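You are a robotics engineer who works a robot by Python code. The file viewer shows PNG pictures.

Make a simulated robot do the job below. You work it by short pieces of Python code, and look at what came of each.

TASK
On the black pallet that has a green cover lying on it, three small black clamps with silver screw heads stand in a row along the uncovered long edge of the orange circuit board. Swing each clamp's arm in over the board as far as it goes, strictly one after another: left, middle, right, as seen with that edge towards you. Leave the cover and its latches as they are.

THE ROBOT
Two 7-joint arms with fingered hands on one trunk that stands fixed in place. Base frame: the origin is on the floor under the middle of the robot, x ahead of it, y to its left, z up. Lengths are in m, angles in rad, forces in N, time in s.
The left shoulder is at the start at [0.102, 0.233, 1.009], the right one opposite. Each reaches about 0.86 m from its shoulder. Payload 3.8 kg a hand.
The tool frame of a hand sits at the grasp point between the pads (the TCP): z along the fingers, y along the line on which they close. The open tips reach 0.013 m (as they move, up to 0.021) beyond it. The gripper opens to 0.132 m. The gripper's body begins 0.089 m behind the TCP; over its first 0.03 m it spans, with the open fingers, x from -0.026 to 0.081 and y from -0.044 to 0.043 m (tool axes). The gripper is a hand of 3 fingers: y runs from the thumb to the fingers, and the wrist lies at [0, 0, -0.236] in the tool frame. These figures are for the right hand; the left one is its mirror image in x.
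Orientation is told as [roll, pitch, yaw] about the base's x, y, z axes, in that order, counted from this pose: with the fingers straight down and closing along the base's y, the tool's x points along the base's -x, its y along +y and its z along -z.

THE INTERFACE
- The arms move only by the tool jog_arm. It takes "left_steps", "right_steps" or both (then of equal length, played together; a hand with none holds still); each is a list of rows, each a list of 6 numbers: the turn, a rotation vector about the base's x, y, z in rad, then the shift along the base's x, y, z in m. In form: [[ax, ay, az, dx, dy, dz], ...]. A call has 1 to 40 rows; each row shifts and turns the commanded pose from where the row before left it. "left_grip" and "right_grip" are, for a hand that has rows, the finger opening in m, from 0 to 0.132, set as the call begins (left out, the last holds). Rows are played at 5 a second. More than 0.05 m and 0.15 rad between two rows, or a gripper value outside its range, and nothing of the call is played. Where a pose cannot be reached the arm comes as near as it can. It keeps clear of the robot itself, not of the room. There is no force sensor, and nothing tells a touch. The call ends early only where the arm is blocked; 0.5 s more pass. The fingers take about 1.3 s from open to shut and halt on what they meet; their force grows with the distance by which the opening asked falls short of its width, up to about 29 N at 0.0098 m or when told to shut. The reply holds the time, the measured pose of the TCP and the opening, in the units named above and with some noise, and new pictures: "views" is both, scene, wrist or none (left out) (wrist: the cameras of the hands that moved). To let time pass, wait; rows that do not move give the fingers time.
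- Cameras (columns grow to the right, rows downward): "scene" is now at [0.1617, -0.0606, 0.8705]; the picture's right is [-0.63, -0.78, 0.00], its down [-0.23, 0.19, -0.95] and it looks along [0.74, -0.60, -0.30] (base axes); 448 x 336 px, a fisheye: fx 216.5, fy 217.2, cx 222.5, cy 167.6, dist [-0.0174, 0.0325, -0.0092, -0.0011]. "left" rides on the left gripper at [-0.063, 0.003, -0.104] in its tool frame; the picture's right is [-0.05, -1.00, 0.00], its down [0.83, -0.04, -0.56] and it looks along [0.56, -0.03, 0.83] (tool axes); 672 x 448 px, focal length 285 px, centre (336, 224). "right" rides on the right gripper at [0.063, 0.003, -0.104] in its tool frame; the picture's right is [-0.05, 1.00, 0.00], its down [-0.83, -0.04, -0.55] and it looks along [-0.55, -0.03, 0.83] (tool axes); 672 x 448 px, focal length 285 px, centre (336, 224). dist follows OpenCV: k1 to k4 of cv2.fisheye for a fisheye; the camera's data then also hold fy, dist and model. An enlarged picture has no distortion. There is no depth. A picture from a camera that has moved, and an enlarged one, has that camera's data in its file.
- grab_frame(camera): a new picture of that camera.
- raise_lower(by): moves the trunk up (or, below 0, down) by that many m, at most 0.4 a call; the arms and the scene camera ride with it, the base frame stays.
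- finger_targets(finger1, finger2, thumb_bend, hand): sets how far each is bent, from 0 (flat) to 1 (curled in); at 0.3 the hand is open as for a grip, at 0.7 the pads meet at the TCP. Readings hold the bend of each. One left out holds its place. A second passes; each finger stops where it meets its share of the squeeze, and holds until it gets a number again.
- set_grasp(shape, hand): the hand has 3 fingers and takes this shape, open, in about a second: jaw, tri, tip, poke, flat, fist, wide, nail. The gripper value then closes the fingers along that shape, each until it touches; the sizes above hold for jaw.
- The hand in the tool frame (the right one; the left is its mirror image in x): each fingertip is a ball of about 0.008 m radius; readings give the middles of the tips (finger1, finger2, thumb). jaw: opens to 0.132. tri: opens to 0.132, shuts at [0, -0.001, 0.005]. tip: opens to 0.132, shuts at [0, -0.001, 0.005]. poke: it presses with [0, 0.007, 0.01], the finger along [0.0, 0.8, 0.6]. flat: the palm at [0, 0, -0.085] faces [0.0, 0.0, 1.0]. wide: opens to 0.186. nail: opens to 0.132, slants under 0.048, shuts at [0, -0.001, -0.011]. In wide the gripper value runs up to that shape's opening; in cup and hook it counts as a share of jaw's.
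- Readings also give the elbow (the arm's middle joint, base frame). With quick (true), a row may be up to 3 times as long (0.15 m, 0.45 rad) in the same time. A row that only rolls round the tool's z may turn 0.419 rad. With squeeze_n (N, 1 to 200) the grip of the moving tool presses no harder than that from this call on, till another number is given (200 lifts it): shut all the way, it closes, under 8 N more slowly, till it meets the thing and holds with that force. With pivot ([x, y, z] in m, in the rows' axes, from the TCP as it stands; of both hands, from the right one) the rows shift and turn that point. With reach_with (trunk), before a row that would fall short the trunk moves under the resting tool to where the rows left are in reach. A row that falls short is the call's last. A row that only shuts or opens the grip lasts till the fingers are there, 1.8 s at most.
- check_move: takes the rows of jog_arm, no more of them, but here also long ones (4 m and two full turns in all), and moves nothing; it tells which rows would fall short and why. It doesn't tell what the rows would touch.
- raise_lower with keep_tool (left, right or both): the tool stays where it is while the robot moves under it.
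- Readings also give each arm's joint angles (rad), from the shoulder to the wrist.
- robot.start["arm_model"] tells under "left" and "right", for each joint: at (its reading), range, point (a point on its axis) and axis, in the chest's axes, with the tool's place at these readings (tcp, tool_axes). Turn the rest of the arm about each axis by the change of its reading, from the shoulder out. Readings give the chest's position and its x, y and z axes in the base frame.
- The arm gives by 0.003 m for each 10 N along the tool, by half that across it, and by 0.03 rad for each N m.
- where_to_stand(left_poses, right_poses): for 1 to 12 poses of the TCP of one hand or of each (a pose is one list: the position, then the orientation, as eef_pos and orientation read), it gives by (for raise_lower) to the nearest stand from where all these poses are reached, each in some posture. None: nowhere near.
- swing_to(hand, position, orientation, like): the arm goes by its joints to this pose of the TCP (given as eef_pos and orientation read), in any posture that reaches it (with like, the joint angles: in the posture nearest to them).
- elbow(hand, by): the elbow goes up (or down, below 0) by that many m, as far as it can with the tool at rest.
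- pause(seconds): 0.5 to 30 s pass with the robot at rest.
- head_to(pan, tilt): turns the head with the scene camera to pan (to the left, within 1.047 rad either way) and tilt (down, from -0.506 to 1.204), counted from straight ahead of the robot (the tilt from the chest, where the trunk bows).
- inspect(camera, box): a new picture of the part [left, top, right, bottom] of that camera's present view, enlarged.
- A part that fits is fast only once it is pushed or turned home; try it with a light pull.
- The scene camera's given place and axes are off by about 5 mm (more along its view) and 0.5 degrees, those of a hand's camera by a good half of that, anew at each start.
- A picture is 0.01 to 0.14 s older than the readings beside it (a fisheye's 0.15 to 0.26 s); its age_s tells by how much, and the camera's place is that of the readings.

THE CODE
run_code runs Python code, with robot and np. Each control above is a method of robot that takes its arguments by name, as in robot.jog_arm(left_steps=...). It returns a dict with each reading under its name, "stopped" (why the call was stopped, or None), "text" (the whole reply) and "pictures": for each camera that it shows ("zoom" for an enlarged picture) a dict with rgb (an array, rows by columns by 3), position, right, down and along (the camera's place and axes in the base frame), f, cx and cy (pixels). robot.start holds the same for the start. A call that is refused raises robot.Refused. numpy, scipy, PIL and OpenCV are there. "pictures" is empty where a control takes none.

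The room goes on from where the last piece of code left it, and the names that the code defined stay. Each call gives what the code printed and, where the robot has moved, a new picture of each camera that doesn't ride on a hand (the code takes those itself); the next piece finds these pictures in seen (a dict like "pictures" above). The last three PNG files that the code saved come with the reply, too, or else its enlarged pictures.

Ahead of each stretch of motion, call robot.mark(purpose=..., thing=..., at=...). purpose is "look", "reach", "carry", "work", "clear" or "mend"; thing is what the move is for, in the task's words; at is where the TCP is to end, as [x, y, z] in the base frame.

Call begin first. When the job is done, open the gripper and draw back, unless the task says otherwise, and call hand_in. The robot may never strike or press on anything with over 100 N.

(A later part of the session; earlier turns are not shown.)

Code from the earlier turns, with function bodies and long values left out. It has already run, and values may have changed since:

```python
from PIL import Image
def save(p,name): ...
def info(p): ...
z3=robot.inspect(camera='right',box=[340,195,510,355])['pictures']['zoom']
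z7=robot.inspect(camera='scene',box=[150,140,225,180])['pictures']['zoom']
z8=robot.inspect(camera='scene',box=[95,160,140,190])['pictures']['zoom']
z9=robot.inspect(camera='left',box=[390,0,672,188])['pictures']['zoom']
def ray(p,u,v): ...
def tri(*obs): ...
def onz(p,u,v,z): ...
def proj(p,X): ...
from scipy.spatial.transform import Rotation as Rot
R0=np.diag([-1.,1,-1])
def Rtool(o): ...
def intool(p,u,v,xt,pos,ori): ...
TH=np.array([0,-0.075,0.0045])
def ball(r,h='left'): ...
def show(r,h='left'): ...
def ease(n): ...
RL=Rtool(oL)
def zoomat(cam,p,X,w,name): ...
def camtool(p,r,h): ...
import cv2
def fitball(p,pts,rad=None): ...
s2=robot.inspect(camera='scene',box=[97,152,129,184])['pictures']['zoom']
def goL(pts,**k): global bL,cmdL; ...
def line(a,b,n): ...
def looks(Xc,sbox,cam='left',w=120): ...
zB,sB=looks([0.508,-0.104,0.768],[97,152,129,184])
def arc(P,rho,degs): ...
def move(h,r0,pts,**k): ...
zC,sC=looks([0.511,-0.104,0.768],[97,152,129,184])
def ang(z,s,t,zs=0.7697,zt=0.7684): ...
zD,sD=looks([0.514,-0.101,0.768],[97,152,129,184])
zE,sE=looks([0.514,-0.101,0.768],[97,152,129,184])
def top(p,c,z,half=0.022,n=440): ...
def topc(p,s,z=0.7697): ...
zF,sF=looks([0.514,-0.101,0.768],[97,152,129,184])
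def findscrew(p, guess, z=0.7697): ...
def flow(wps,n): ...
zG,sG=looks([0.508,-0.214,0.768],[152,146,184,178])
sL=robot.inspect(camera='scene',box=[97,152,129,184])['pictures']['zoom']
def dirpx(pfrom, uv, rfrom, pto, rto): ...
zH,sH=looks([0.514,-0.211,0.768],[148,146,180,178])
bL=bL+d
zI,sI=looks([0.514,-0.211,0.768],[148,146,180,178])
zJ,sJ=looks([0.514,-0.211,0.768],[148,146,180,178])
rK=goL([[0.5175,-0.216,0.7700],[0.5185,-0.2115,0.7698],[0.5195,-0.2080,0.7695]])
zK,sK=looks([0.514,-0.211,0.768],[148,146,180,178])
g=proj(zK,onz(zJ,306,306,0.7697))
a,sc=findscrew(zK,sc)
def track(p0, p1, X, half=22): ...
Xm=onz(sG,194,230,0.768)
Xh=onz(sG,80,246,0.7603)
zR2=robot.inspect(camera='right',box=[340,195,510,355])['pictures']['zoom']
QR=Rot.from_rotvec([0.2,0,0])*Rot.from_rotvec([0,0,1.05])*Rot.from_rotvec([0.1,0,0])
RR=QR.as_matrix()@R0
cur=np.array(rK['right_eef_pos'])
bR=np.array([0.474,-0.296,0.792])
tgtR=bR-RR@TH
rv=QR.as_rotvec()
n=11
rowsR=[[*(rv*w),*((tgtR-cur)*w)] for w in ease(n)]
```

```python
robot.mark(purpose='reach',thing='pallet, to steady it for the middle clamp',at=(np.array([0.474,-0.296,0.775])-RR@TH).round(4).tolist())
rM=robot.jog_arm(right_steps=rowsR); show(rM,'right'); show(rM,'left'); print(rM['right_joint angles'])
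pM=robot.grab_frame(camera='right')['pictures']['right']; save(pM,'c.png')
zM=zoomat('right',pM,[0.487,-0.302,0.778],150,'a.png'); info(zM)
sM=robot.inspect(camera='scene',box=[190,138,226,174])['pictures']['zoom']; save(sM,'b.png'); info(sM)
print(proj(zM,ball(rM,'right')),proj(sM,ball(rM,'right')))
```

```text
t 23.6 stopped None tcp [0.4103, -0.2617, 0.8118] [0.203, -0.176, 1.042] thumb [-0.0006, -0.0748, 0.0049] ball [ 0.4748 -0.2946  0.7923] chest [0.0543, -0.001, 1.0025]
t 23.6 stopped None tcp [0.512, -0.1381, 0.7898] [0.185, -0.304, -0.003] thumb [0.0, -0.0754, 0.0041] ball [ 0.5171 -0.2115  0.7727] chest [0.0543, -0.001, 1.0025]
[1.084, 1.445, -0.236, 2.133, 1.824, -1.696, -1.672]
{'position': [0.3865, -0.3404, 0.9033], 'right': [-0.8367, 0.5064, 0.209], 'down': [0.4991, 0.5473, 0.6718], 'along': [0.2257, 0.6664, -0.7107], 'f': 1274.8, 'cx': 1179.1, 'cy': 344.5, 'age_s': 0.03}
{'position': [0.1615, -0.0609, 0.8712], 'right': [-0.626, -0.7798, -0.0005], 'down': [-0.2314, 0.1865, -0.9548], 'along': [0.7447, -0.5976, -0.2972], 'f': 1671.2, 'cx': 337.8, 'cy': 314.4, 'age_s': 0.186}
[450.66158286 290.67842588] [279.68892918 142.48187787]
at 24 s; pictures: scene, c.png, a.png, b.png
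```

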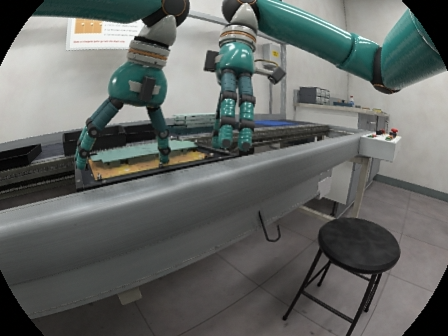

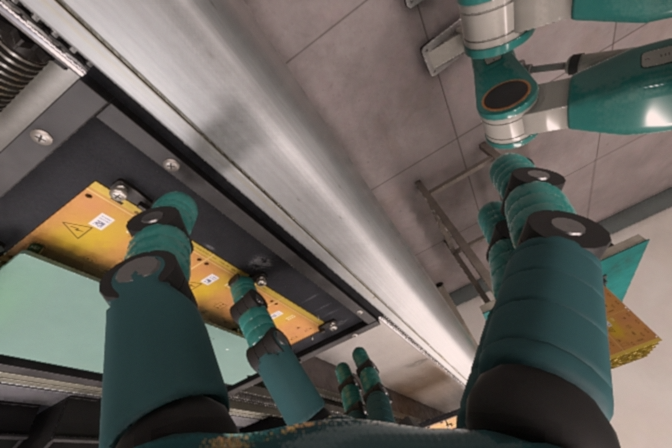

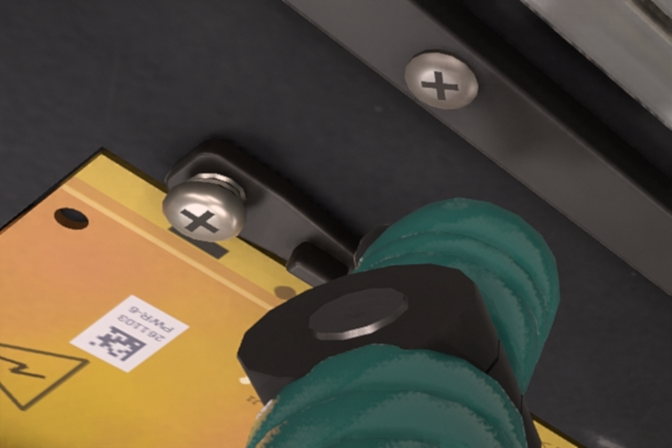

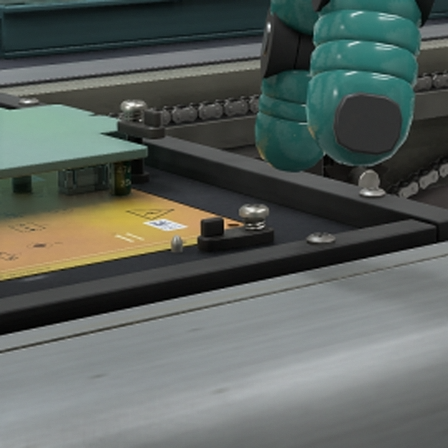

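```python
czM=fitball(zM,[(385,232),(420,207),(455,198),(490,203),(525,221),(549,252),(559,290),(552,325)]); print(czM)
csM=fitball(sM,[(256,130),(257,148),(266,163),(282,171),(298,171),(312,166),(322,156)]); print(csM)
B=tri((zM,*czM[0]),(sM,*csM[0])); S=tri((zM,200,220),(sM,254,206)); F=tri((zM,440,86),(sM,321,235)); T=tri((zM,302,270),(sM,212,219))
print(B,S,F,T); bRr=ball(rM,'right')
print('screw-ball',S[0]-B[0],'-> reading frame',bRr+S[0]-B[0],' rim screw',bRr+F[0]-B[0])
print('right-right',tri((zM,200,220),(zR2,220,131)),tri((zM,440,86),(zR2,234,59)))
zN,sN=looks([0.514,-0.208,0.768],[148,146,180,178])
print(track(sG,sN,Xh))
pRR=robot.inspect(camera='right',box=[220,255,295,305])['pictures']['zoom']; save(pRR,'c.png')
```

```text
(array([464.88714873, 285.62038838]), np.float64(0.05855514949891499), array([-0.0008, -0.0001,  0.0011,  0.0005,  0.    , -0.0014, -0.0006,
        0.0012]))
(array([291.2524549 , 136.18756771]), np.float64(0.021476688342080916), array([-0.0002,  0.0001,  0.0004, -0.0001, -0.0005,  0.    ,  0.0002]))
(array([ 0.4713, -0.2953,  0.7945]), [0.0002, 0.0002]) (array([ 0.5041, -0.3082,  0.7692]), [0.0002, 0.0002]) (array([ 0.4711, -0.3041,  0.7689]), [0.0, 0.0]) (array([ 0.5052, -0.2962,  0.767 ]), [0.0008, 0.0008])
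screw-ball [ 0.0328 -0.0129 -0.0253] -> reading frame [ 0.5075584  -0.30754752  0.76703245]  rim screw [ 0.4745584  -0.30344752  0.76673245]
right-right (array([ 0.5065, -0.3096,  0.7681]), [0.0022, 0.0022]) (array([ 0.4435, -0.3162,  0.8146]), [0.0009, 0.0009])
([-19.5, 2.25], 'mm along y: 4.53', 0.86)
at 24 s; pictures: a.png, b.png, c.png
```

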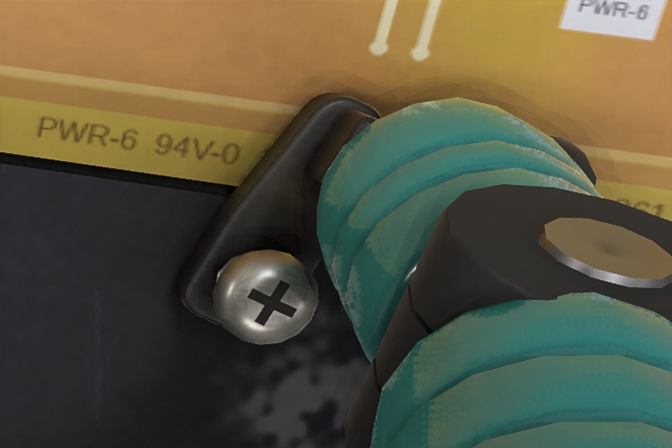

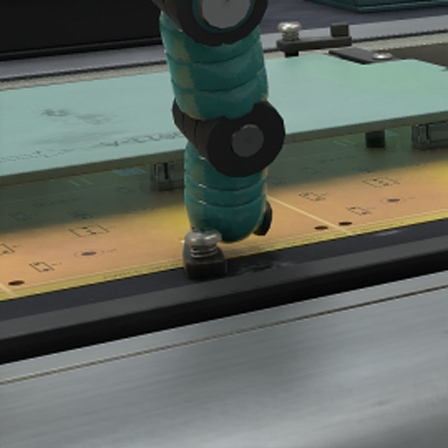

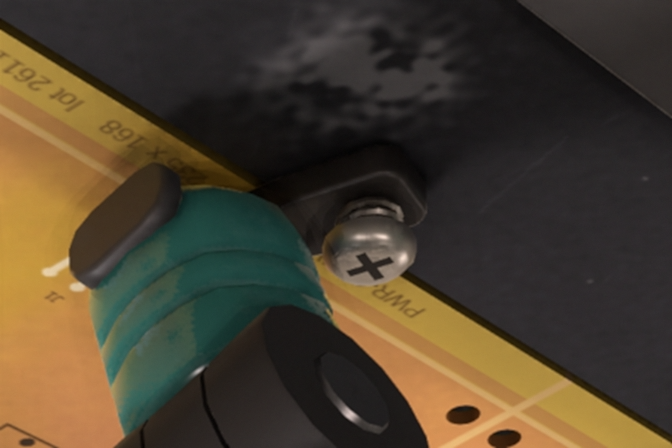

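```python
def rows_from(b,pts):
    out=[];b=np.array(b,float)
    for q in pts: out.append([0,0,0,*(np.array(q)-b)]); b=np.array(q,float)
    return out,b
ptsR=[bR+[0,0,dz] for dz in(-0.007,-0.014,-0.019,-0.022)]
ptsL=[bL,[0.5185,-0.212,0.7698],[0.5172,-0.216,0.7702],[0.5168,-0.2178,0.7704]]
rl,bL=rows_from(bL,ptsL); rr,bR=rows_from(bR,ptsR)
robot.mark(purpose='work',thing='pallet, to steady it for the middle clamp',at=(bR-RR@TH).round(4).tolist())
rO=robot.jog_arm(left_steps=rl,right_steps=rr); show(rO,'left'); show(rO,'right')
zO,sO=looks([0.514,-0.208,0.768],[148,146,180,178])
print(track(sG,sO,Xh))
sOR=robot.inspect(camera='scene',box=[190,138,226,174])['pictures']['zoom']; save(sOR,'c.png')
```

```text
t 24.9 stopped None tcp [0.5101, -0.145, 0.7879] [0.196, -0.304, -0.001] thumb [0.0014, -0.0705, 0.0061] ball [ 0.5146 -0.213   0.7687] chest [0.0542, -0.0006, 1.0025]
t 24.9 stopped None tcp [0.411, -0.2621, 0.7922] [0.192, -0.178, 1.042] thumb [-0.0006, -0.0748, 0.0049] ball [ 0.4756 -0.2952  0.7735] chest [0.0542, -0.0006, 1.0025]
([-19.0, 2.75], 'mm along y: 4.44', 0.92)
at 25 s; pictures: scene, a.png, b.png, c.png
```

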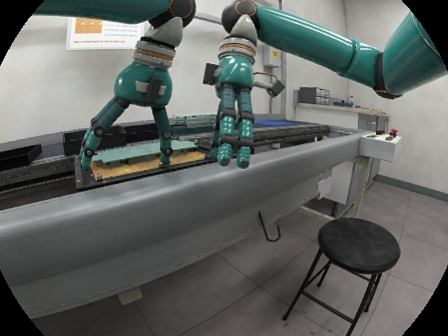

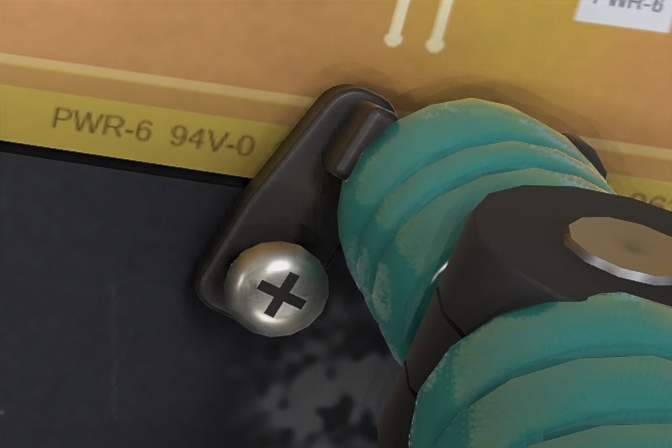

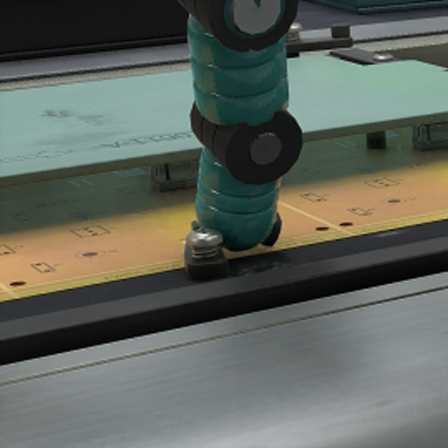

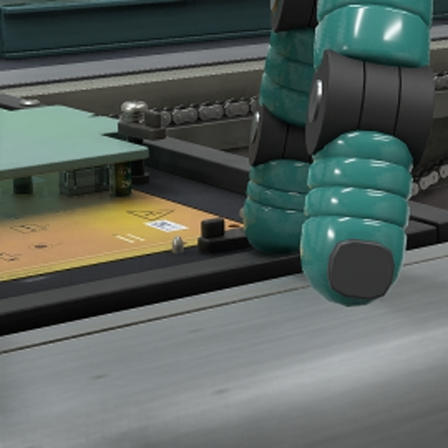

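```python
ptsR=[bR+[0,0,-0.0015],bR+[0,0,-0.0025],bR+[0,0,-0.0025],bR+[0,0,-0.0025]]
ptsL=[[0.5175,-0.2155,0.7704],[0.5188,-0.2115,0.7702],[0.5200,-0.2078,0.7699],[0.5208,-0.2050,0.7697]]
rl,bL=rows_from(bL,ptsL); rr,bR=rows_from(bR,ptsR)
robot.mark(purpose='work',thing='middle clamp',at=(bL-RL@TH).round(4).tolist())
rP=robot.jog_arm(left_steps=rl,right_steps=rr); show(rP,'left'); show(rP,'right')
zP,sP=looks([0.514,-0.208,0.768],[148,146,180,178])
print(track(sG,sP,Xh))
def head(p,guess):
    g=np.array(guess,float)
    best=None
    for dx in(-25,0,25):
        for dy in(-25,0,25):
            u=(g+[dx,dy]).astype(int); v=cv2.blur(np.asarray(p['rgb']).astype(np.float32).mean(2),(60,60))[u[1],u[0]]
            if best is None or v>best[0]: best=(v,u)
    a,sc=findscrew(p,best[1]); return findscrew(p,sc)
print(findscrew(zO,(281,295)))
```

```text
t 26.2 stopped None tcp [0.5123, -0.1324, 0.7902] [0.188, -0.305, -0.003] thumb [-0.0011, -0.079, 0.0016] ball [ 0.518  -0.2097  0.7749] chest [0.0538, -0.0005, 1.0025]
t 26.2 stopped None tcp [0.4102, -0.2614, 0.7903] [0.186, -0.179, 1.045] thumb [-0.0006, -0.0748, 0.0049] ball [ 0.475  -0.2945  0.7721] chest [0.0538, -0.0005, 1.0025]
([-18.75, 2.25], 'mm along y: 4.36', 0.84)
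(np.float64(-18.0), array([281.2, 294.5]))
at 26 s; pictures: scene, a.png, b.png
```

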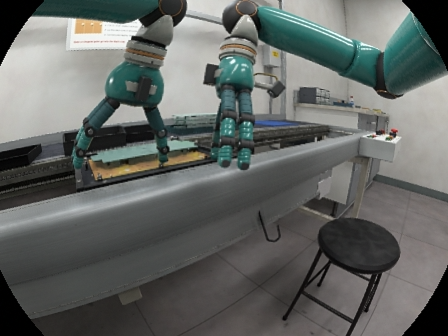

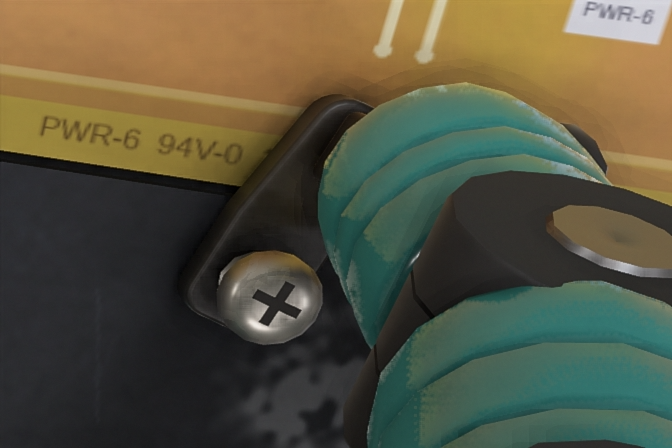

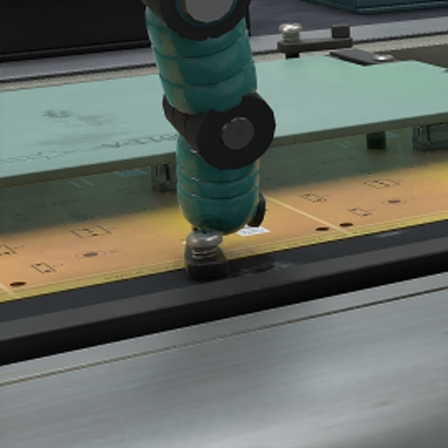

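```python
print('middle arm',findscrew(zP,(277,303)))
ptsL=[[0.5195,-0.210,0.7725],[0.518,-0.216,0.781],[0.514,-0.213,0.799],[0.506,-0.195,0.823],[0.496,-0.168,0.846],[0.488,-0.146,0.861],[0.484,-0.136,0.867]]
PR=np.array([0.5076,-0.3075,0.7698])          # right pivot in the frame of the right hand's readings, at pushing height
off=np.array([0.0008,0.0014,0.0003])          # reading minus command, in free air
q=PR+[-0.0158,0.0148,0.0005]-off
ptsR=[bR,bR+[0,0,0.005],[0.4765,-0.2958,0.780],[0.483,-0.295,0.781],[0.489,-0.2944,0.777],q+[0,0,0.002],q]
rl,bL2=rows_from(bL,ptsL); rr,bR2=rows_from(bR,ptsR)
assert abs(findscrew(zP,(277,303))[0]+18)<1.1
print(robot.check_move(left_steps=rl,right_steps=rr)['text'])
robot.mark(purpose='reach',thing='right clamp',at=(bR2-RR@TH).round(4).tolist())
rQ=robot.jog_arm(left_steps=rl,right_steps=rr); bL,bR=bL2,bR2; show(rQ,'left'); show(rQ,'right'); print(bR)
pQ=robot.grab_frame(camera='right')['pictures']['right']
zQ=zoomat('right',pQ,[0.503,-0.300,0.769],120,'a.png')
sQ=robot.inspect(camera='scene',box=[190,138,226,174])['pictures']['zoom']; save(sQ,'b.png')
pQL=robot.grab_frame(camera='left')['pictures']['left']; save(pQL,'c.png')
```

```text
middle arm (np.float64(-18.0), array([276.4, 303.6]))
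every row is in reach
left fingertips at the last pose, as now bent (base frame): [[0.486, 0.01, 0.898], [0.463, 0.009, 0.89], [0.482, -0.141, 0.868]]
right fingertips at the last pose, as now bent (base frame): [[0.358, -0.234, 0.798], [0.37, -0.214, 0.802], [0.492, -0.293, 0.772]]
t 28.1 stopped None tcp [0.4787, -0.0628, 0.8869] [0.2, -0.305, 0.0] thumb [0.0, -0.0751, 0.0035] ball [ 0.4842 -0.1357  0.8694] chest [0.0556, -0.0008, 0.9996]
t 28.1 stopped None tcp [0.429, -0.2603, 0.7895] [0.199, -0.175, 1.039] thumb [-0.0006, -0.0748, 0.0049] ball [ 0.4934 -0.2935  0.7703] chest [0.0556, -0.0008, 0.9996]
[ 0.491  -0.2941  0.77  ]
at 28 s; pictures: scene, a.png, b.png, c.png
```

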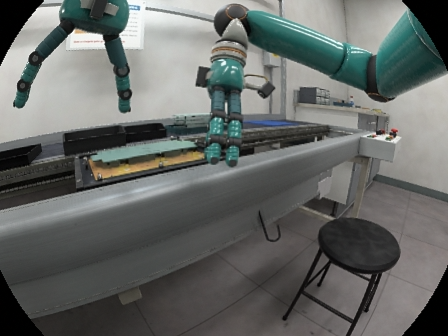

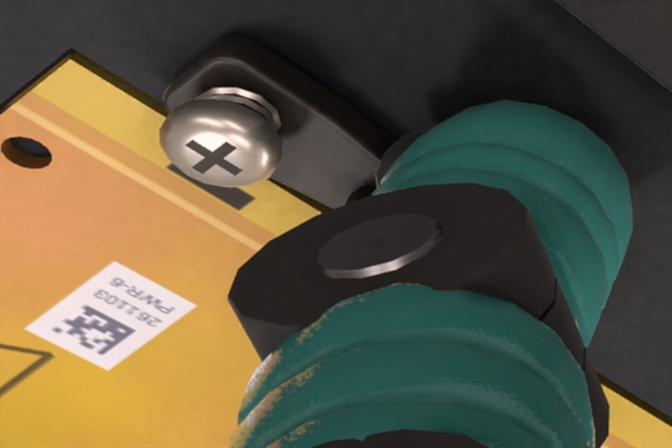

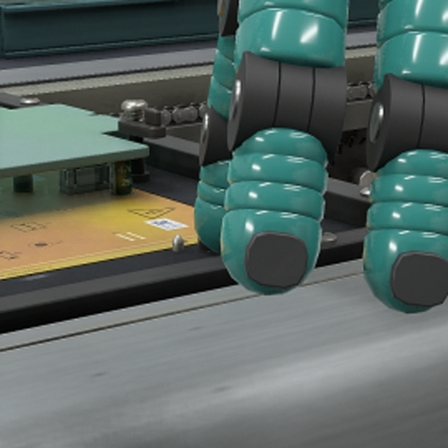

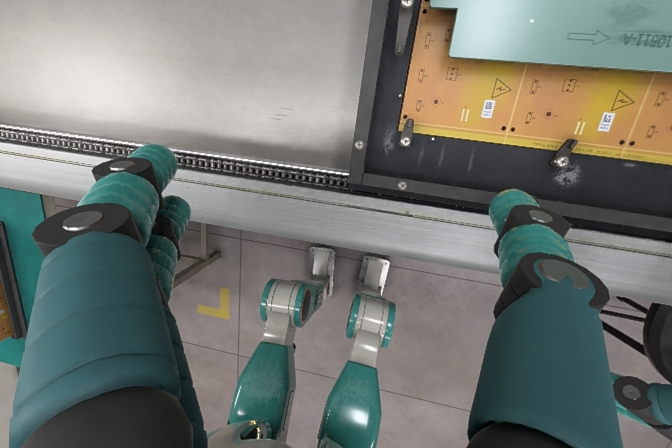

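```python
zl=robot.inspect(camera='left',box=[376,112,436,152])['pictures']['zoom']; save(zl,'a.png')
zm=robot.inspect(camera='left',box=[534,133,594,173])['pictures']['zoom']; save(zm,'b.png')
info(zl);info(zm)
print('right',findscrew(zQ,(214,157)))
c=dirpx(zM,czM[0],rM,zQ,rQ); print(c, fitball(zQ,[(410,143),(450,113),(505,100),(550,108),(595,135),(622,170),(632,210),(622,255)]))
dz=ball(rQ,'right')[2]-0.7670
print('screw - ball', onz(zQ,214,157,0.7692)-onz(zQ,*c,0.7692+dz), 'by readings', PR-ball(rQ,'right'))
```

```text
{'position': [0.5051, -0.0807, 1.0043], 'right': [0.109, -0.9788, -0.1735], 'down': [-0.9528, -0.1526, 0.2625], 'along': [-0.2834, 0.1367, -0.9492], 'f': 3187.0, 'cx': -448.0, 'cy': 1254.4, 'age_s': 0.042}
{'position': [0.5051, -0.0807, 1.0043], 'right': [0.109, -0.9788, -0.1735], 'down': [-0.9528, -0.1526, 0.2625], 'along': [-0.2834, 0.1367, -0.9492], 'f': 3187.0, 'cx': -2217.6, 'cy': 1019.2, 'age_s': 0.042}
right (np.float64(-1.0), array([213.5, 157.5]))
[516.23393592 209.80048548] (array([512.77303052, 209.07919972]), np.float64(0.05870336815911813), array([-0.0003, -0.    ,  0.0007,  0.0002, -0.0005, -0.0003,  0.    ,
        0.0003]))
screw - ball [ 0.014  -0.0156 -0.0033] by readings [ 0.0142081  -0.01395904 -0.00051323]
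at 28 s; pictures: a.png, b.png
```

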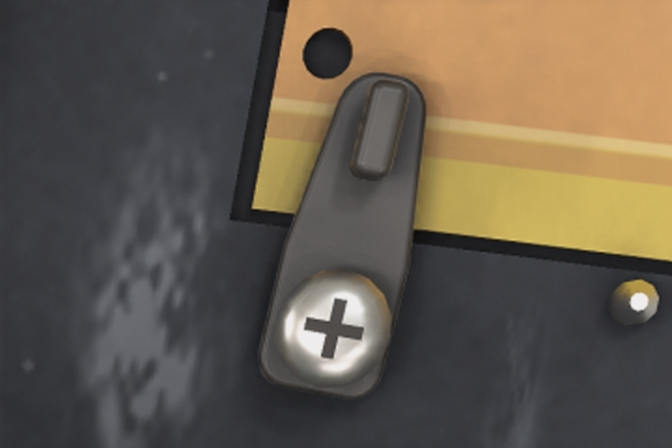

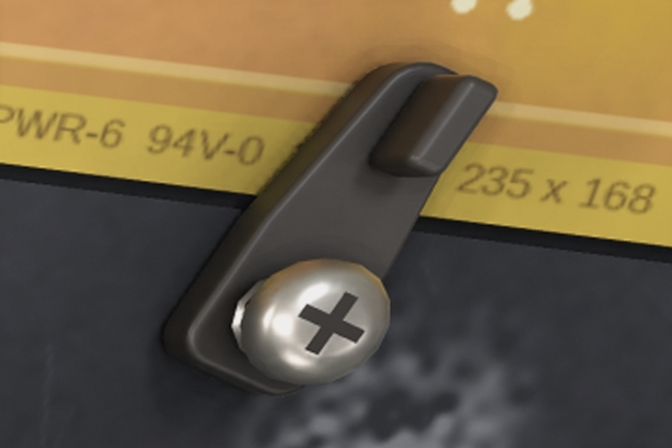

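```python
print('left',findscrew(zl,(334,329)),'middle',findscrew(zm,(331,323)))
PR=np.array([0.5075,-0.3083,0.7700])
pts=[PR+np.array([x,y,0])*1e-3 for x,y in((-11,15),(-7,15),(-3,15),(1,14.7))]
robot.mark(purpose='work',thing='right clamp',at=(PR+[0.008,0.010,0]-RR@TH).round(4).tolist())
bR=bR+pts[-1]-ball(rQ,'right')
rS=move('right',rQ,pts)
pS=robot.grab_frame(camera='right')['pictures']['right']
zS=zoomat('right',pS,[0.509,-0.303,0.769],120,'a.png')
sS=robot.inspect(camera='scene',box=[190,138,226,174])['pictures']['zoom']; save(sS,'b.png')
g=proj(zS,onz(zQ,214,157,0.7697)); a,sc=findscrew(zS,g); print(g,findscrew(zS,sc))
```

```text
left (np.float64(-4.0), array([333.3, 328.2])) middle (np.float64(-18.0), array([331.3, 322.9]))
t 29.2 stopped None tcp [0.4423, -0.2587, 0.7901] [0.197, -0.175, 1.039] thumb [0.0001, -0.0747, 0.0041] ball [ 0.5063 -0.2927  0.7717] chest [0.0551, -0.0007, 0.9999]
wanted [ 0.5085 -0.2936  0.77  ] err [-0.0022  0.0009  0.0017]
[306.84441028 132.89245974] (np.float64(-41.0), array([300.1, 149.3]))
at 29 s; pictures: scene, a.png, b.png
```

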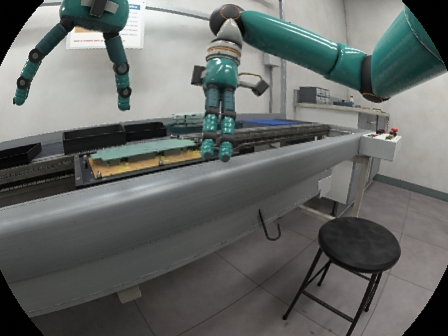

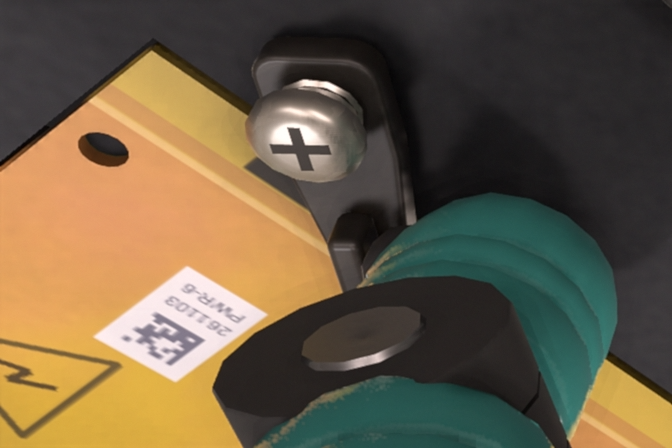

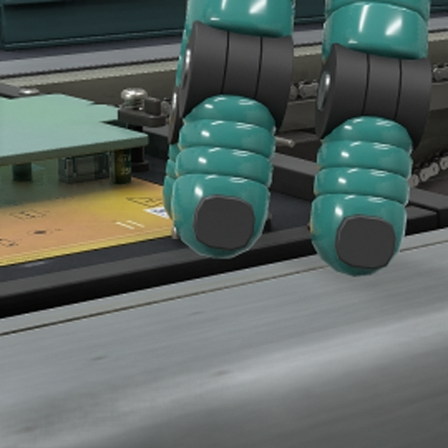

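```python
c=dirpx(zM,czM[0],rM,zS,rS); dz=ball(rS,'right')[2]-0.7670
rel=onz(zS,300,149,0.7692)-onz(zS,*c,0.7692+dz); print('screw - ball',rel,'pivot',ball(rS,'right')+rel)
PR=np.array([0.5078,-0.3083,0.7700])
pts=[PR+np.array(v)*1e-3 for v in((2.8,15.0,1.0),(6.3,13.6,0.3),(9.0,11.8,-0.3),(10.7,9.8,-0.6))]
bR=bR+pts[-1]-ball(rS,'right')
rT=move('right',rS,pts)
pT=robot.grab_frame(camera='right')['pictures']['right']
zT2=zoomat('right',pT,[0.513,-0.305,0.769],120,'a.png')
sT=robot.inspect(camera='scene',box=[190,138,226,174])['pictures']['zoom']; save(sT,'b.png')
g=proj(zT2,onz(zS,300,149,0.7697)); a,sc=findscrew(zT2,g); print(g,findscrew(zT2,sc))
zm2=robot.inspect(camera='left',box=[534,133,594,173])['pictures']['zoom']; save(zm2,'c.png'); print(track(zm,zm2,onz(zm,331,323,0.7697),40))
```

```text
screw - ball [ 0.0015 -0.0161 -0.0047] pivot [ 0.50784267 -0.30882693  0.76702571]
t 30.5 stopped None tcp [0.4549, -0.2644, 0.788] [0.199, -0.175, 1.043] thumb [-0.0009, -0.0753, 0.0046] ball [ 0.52   -0.2974  0.7691] chest [0.0552, -0.0007, 0.9999]
wanted [ 0.5185 -0.2985  0.7694] err [ 0.0015  0.0011 -0.0003]
[368.25341524 136.49451895] (np.float64(2.5), array([369.8, 136. ]))
([-9.75, 2.25], 'mm along y: 0.55', 0.96)
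at 30 s; pictures: scene, a.png, b.png, c.png
```

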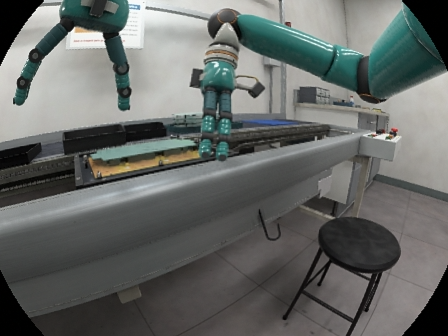

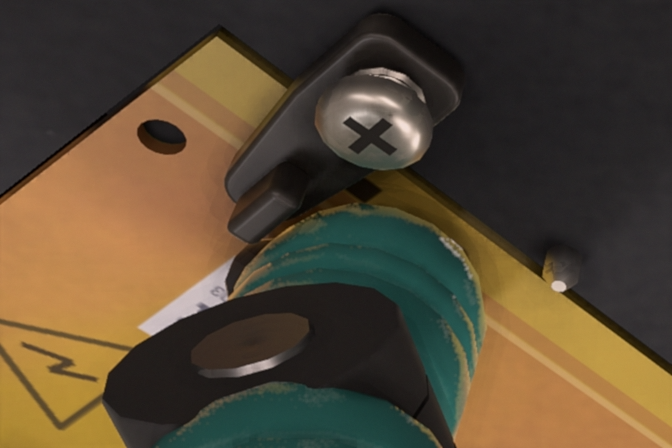

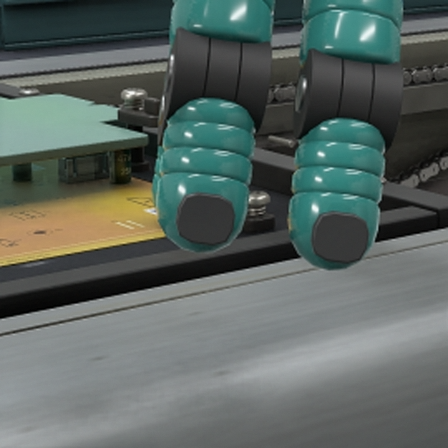

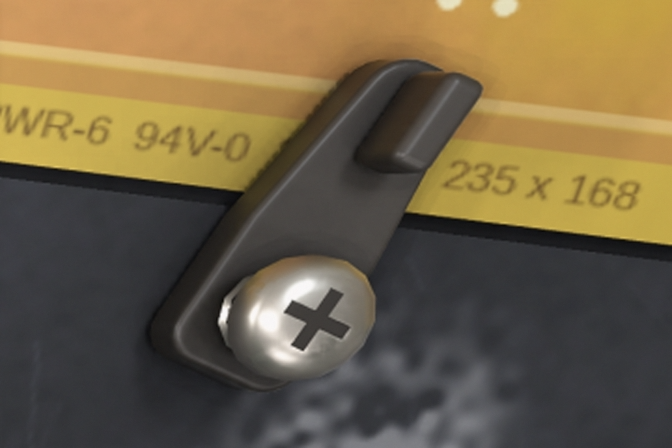

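```python
b=ball(rT,'right'); pts=[b+[0.0003,-0.002,0],b+[0.0006,-0.0042,0]]
bR=bR+pts[-1]-b
rU=move('right',rT,pts)
pU=robot.grab_frame(camera='right')['pictures']['right']
zU=zoomat('right',pU,[0.513,-0.305,0.769],120,'a.png')
g=proj(zU,onz(zT2,370,136,0.7697)); a,sc=findscrew(zU,g); print(g,findscrew(zU,sc))
zm3=robot.inspect(camera='left',box=[534,133,594,173])['pictures']['zoom']; print(track(zm2,zm3,onz(zm2,317,319,0.7697),40))
```

```text
t 31.2 stopped None tcp [0.4562, -0.2685, 0.7876] [0.201, -0.175, 1.043] thumb [-0.0003, -0.0744, 0.0044] ball [ 0.5203 -0.3016  0.7688] chest [0.0552, -0.0007, 0.9999]
wanted [ 0.5206 -0.3016  0.7691] err [-0.0004 -0.     -0.0003]
[370.84479089 137.89314897] (np.float64(-10.0), array([386. , 140.2]))
([0.0, -1.25], 'mm along y: 0.01', 1.0)
at 31 s; pictures: scene, a.png
```

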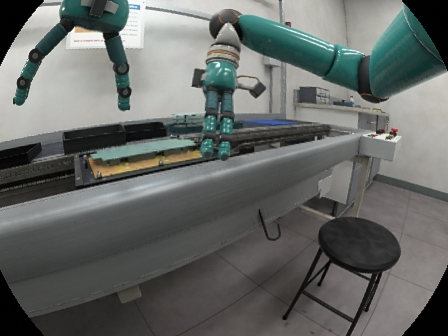

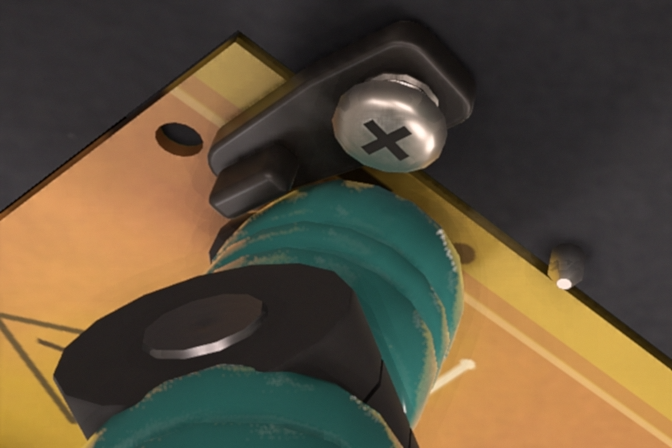

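```python
PR=np.array([0.5078,-0.3085,0.7690])
pts=arc(PR,0.0146,[20,11])
bR=bR+pts[-1]-ball(rU,'right')
rV=move('right',rU,pts)
pV=robot.grab_frame(camera='right')['pictures']['right']
zV=zoomat('right',pV,[0.513,-0.307,0.769],120,'a.png')
g=proj(zV,onz(zU,386,140,0.7697)); a,sc=findscrew(zV,g); print(g,findscrew(zV,sc))
zm4=robot.inspect(camera='left',box=[534,133,594,173])['pictures']['zoom']; print(track(zm3,zm4,onz(zm3,317,319,0.7697),40))
```

```text
t 32.0 stopped None tcp [0.4577, -0.2733, 0.7877] [0.201, -0.175, 1.041] thumb [-0.0003, -0.0744, 0.0044] ball [ 0.5217 -0.3066  0.7689] chest [0.0552, -0.0007, 0.9999]
wanted [ 0.5221 -0.3057  0.769 ] err [-0.0004 -0.0008 -0.0001]
[409.43981132 158.49801704] (np.float64(-25.5), array([396. , 150.9]))
([-0.25, 0.25], 'mm along y: 0.01', 1.0)
at 32 s; pictures: scene, a.png
```

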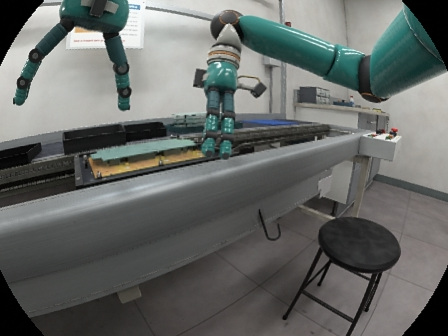

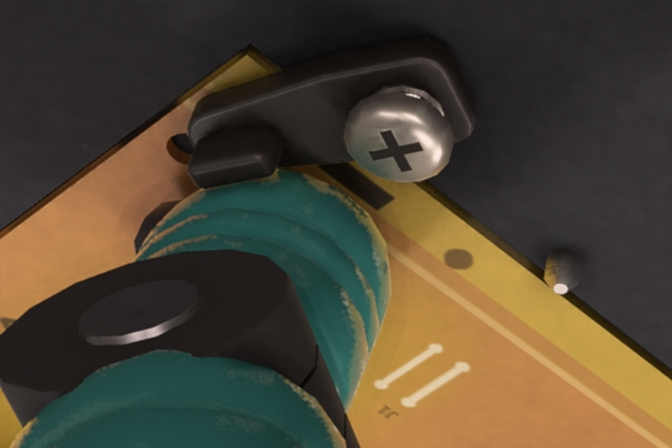

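```python
pts=arc(PR,0.0142,[1,-6])
bR=bR+pts[-1]-ball(rV,'right')
rW=move('right',rV,pts)
pW=robot.grab_frame(camera='right')['pictures']['right']
zW=zoomat('right',pW,[0.513,-0.309,0.769],120,'a.png')
g=proj(zW,onz(zV,396,151,0.7697)); a,sc=findscrew(zW,g); print(g,findscrew(zW,sc))
zm5=robot.inspect(camera='left',box=[534,133,594,173])['pictures']['zoom']; print(track(zm4,zm5,onz(zm4,317,319,0.7697),40))
```

```text
t 32.6 stopped None tcp [0.4577, -0.2745, 0.7881] [0.2, -0.18, 1.048] thumb [-0.0003, -0.0744, 0.0044] ball [ 0.522  -0.3073  0.7694] chest [0.0553, -0.0004, 0.9999]
wanted [ 0.5219 -0.31    0.769 ] err [0.0001 0.0027 0.0004]
[418.36849875 166.78870266] (np.float64(-25.5), array([412. , 168.4]))
([1.5, 1.25], 'mm along y: -0.10', 1.0)
at 33 s; pictures: scene, a.png
```

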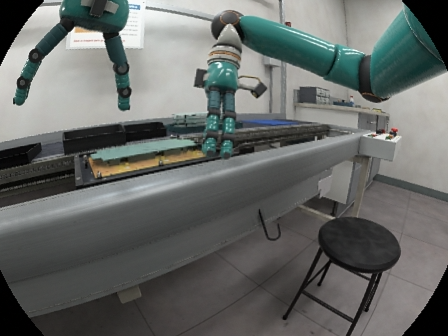

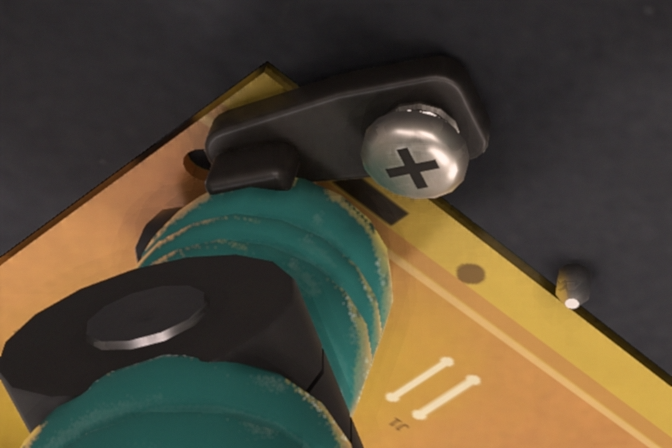

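```python
b0=bR.copy()
pts=[b0+np.array(v) for v in([0.002,0.005,0.001],[0.003,0.008,0.010],[0.0,0.007,0.030],[-0.010,-0.003,0.060],[-0.024,-0.017,0.088],[-0.036,-0.029,0.106],[-0.040,-0.033,0.112])]
rr,bR=rows_from(bR,pts)
print(robot.check_move(right_steps=rr)['text'])
robot.mark(purpose='clear',thing='right clamp',at=(bR-RR@TH).round(4).tolist())
rX=robot.jog_arm(right_steps=rr); show(rX,'right'); show(rX,'left'); print(rX['left_width'],rX['right_width'])
pX=robot.grab_frame(camera='right')['pictures']['right']; save(pX,'a.png')
sX=robot.inspect(camera='scene',box=[75,125,235,200])['pictures']['zoom']; save(sX,'b.png')
pXL=robot.grab_frame(camera='left')['pictures']['left']; save(pXL,'c.png')
print(proj(pX,[0.506,-0.308,0.7697]))
```

```text
every row is in reach
right fingertips at the last pose, as now bent (base frame): [[0.348, -0.285, 0.907], [0.36, -0.264, 0.911], [0.482, -0.344, 0.881]]
t 34.5 stopped None tcp [0.418, -0.3092, 0.8997] [0.199, -0.176, 1.04] thumb [-0.0003, -0.0744, 0.0044] ball [ 0.482  -0.3426  0.881 ] chest [0.0558, -0.0003, 0.9992]
t 34.5 stopped None tcp [0.4785, -0.0633, 0.8868] [0.202, -0.303, 0.0] thumb [0.0, -0.0751, 0.0035] ball [ 0.484  -0.1362  0.8691] chest [0.0558, -0.0003, 0.9992]
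0.1317 0.1319
[216.39621632 163.13106976]
at 34 s; pictures: scene, a.png, b.png, c.png
```

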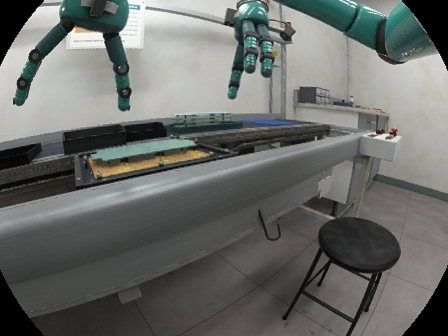

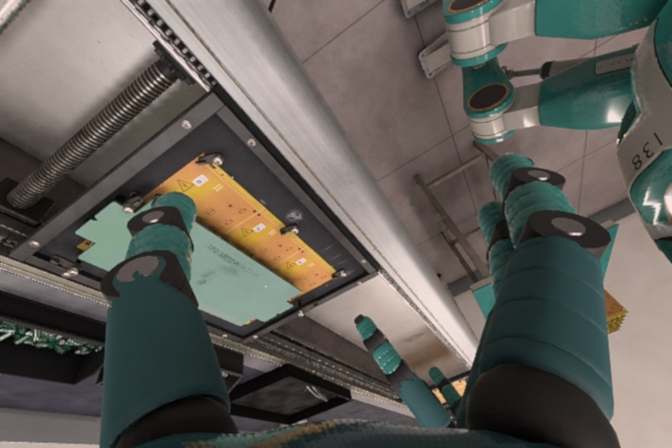

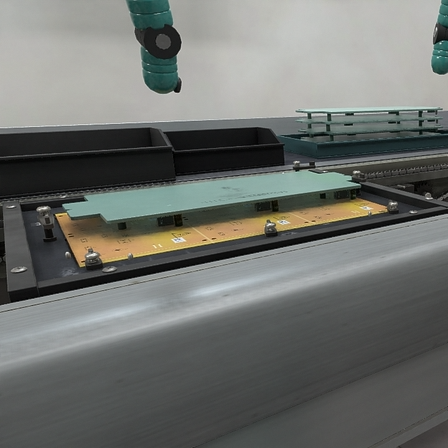

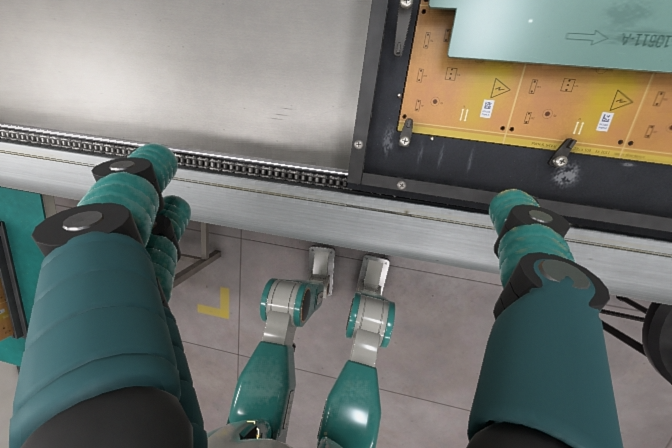

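```python
zr=robot.inspect(camera='right',box=[186,142,246,182])['pictures']['zoom']; save(zr,'a.png')
g=proj(zr,onz(pX,218,162,0.7697)); a,sc=findscrew(zr,g); print('right',findscrew(zr,sc))
zl2=robot.inspect(camera='left',box=[376,112,436,152])['pictures']['zoom']; zm6=robot.inspect(camera='left',box=[534,133,594,173])['pictures']['zoom']
a,sc=findscrew(zl2,(325,329)); print('left',findscrew(zl2,sc)); a,sc=findscrew(zm6,(320,322)); print('middle',findscrew(zm6,sc))
Image.fromarray(np.hstack([np.asarray(zl2['rgb']),np.asarray(zm6['rgb'])]).astype(np.uint8)).save('b.png')
zz=robot.inspect(camera='right',box=[20,90,390,340])['pictures']['zoom']; save(zz,'c.png')
```

```text
right (np.float64(-25.5), array([351.4, 223. ]))
left (np.float64(-4.0), array([324.2, 325.2]))
middle (np.float64(-18.0), array([316.4, 319.8]))
at 34 s; pictures: a.png, b.png, c.png
```

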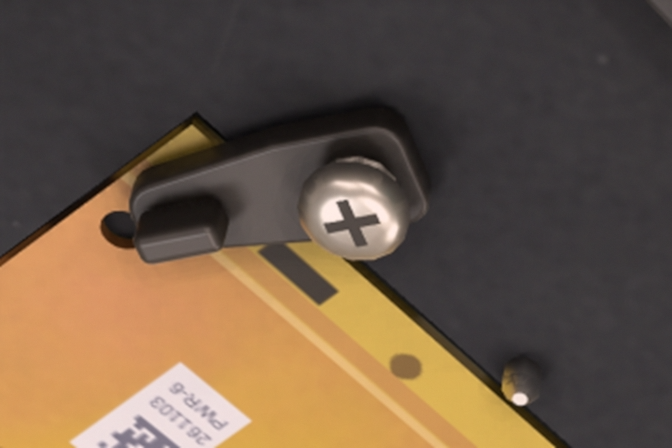

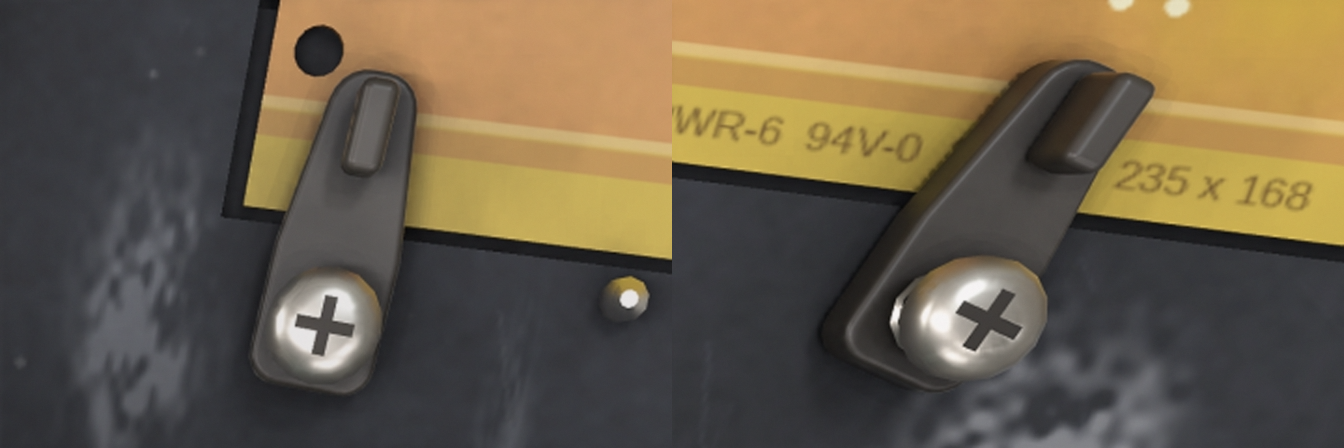

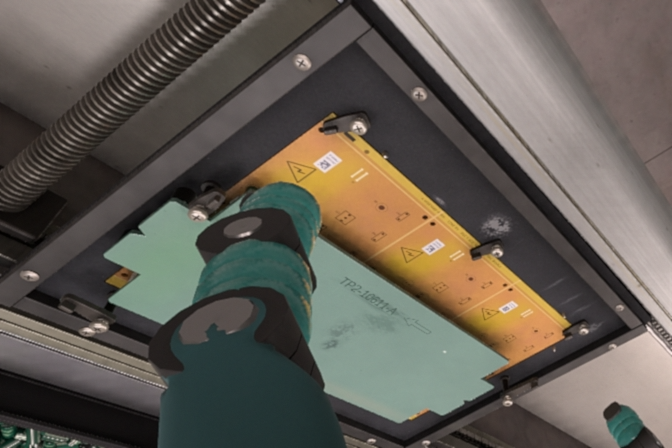

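Request:
hand_in()

```text
Handed in.
```

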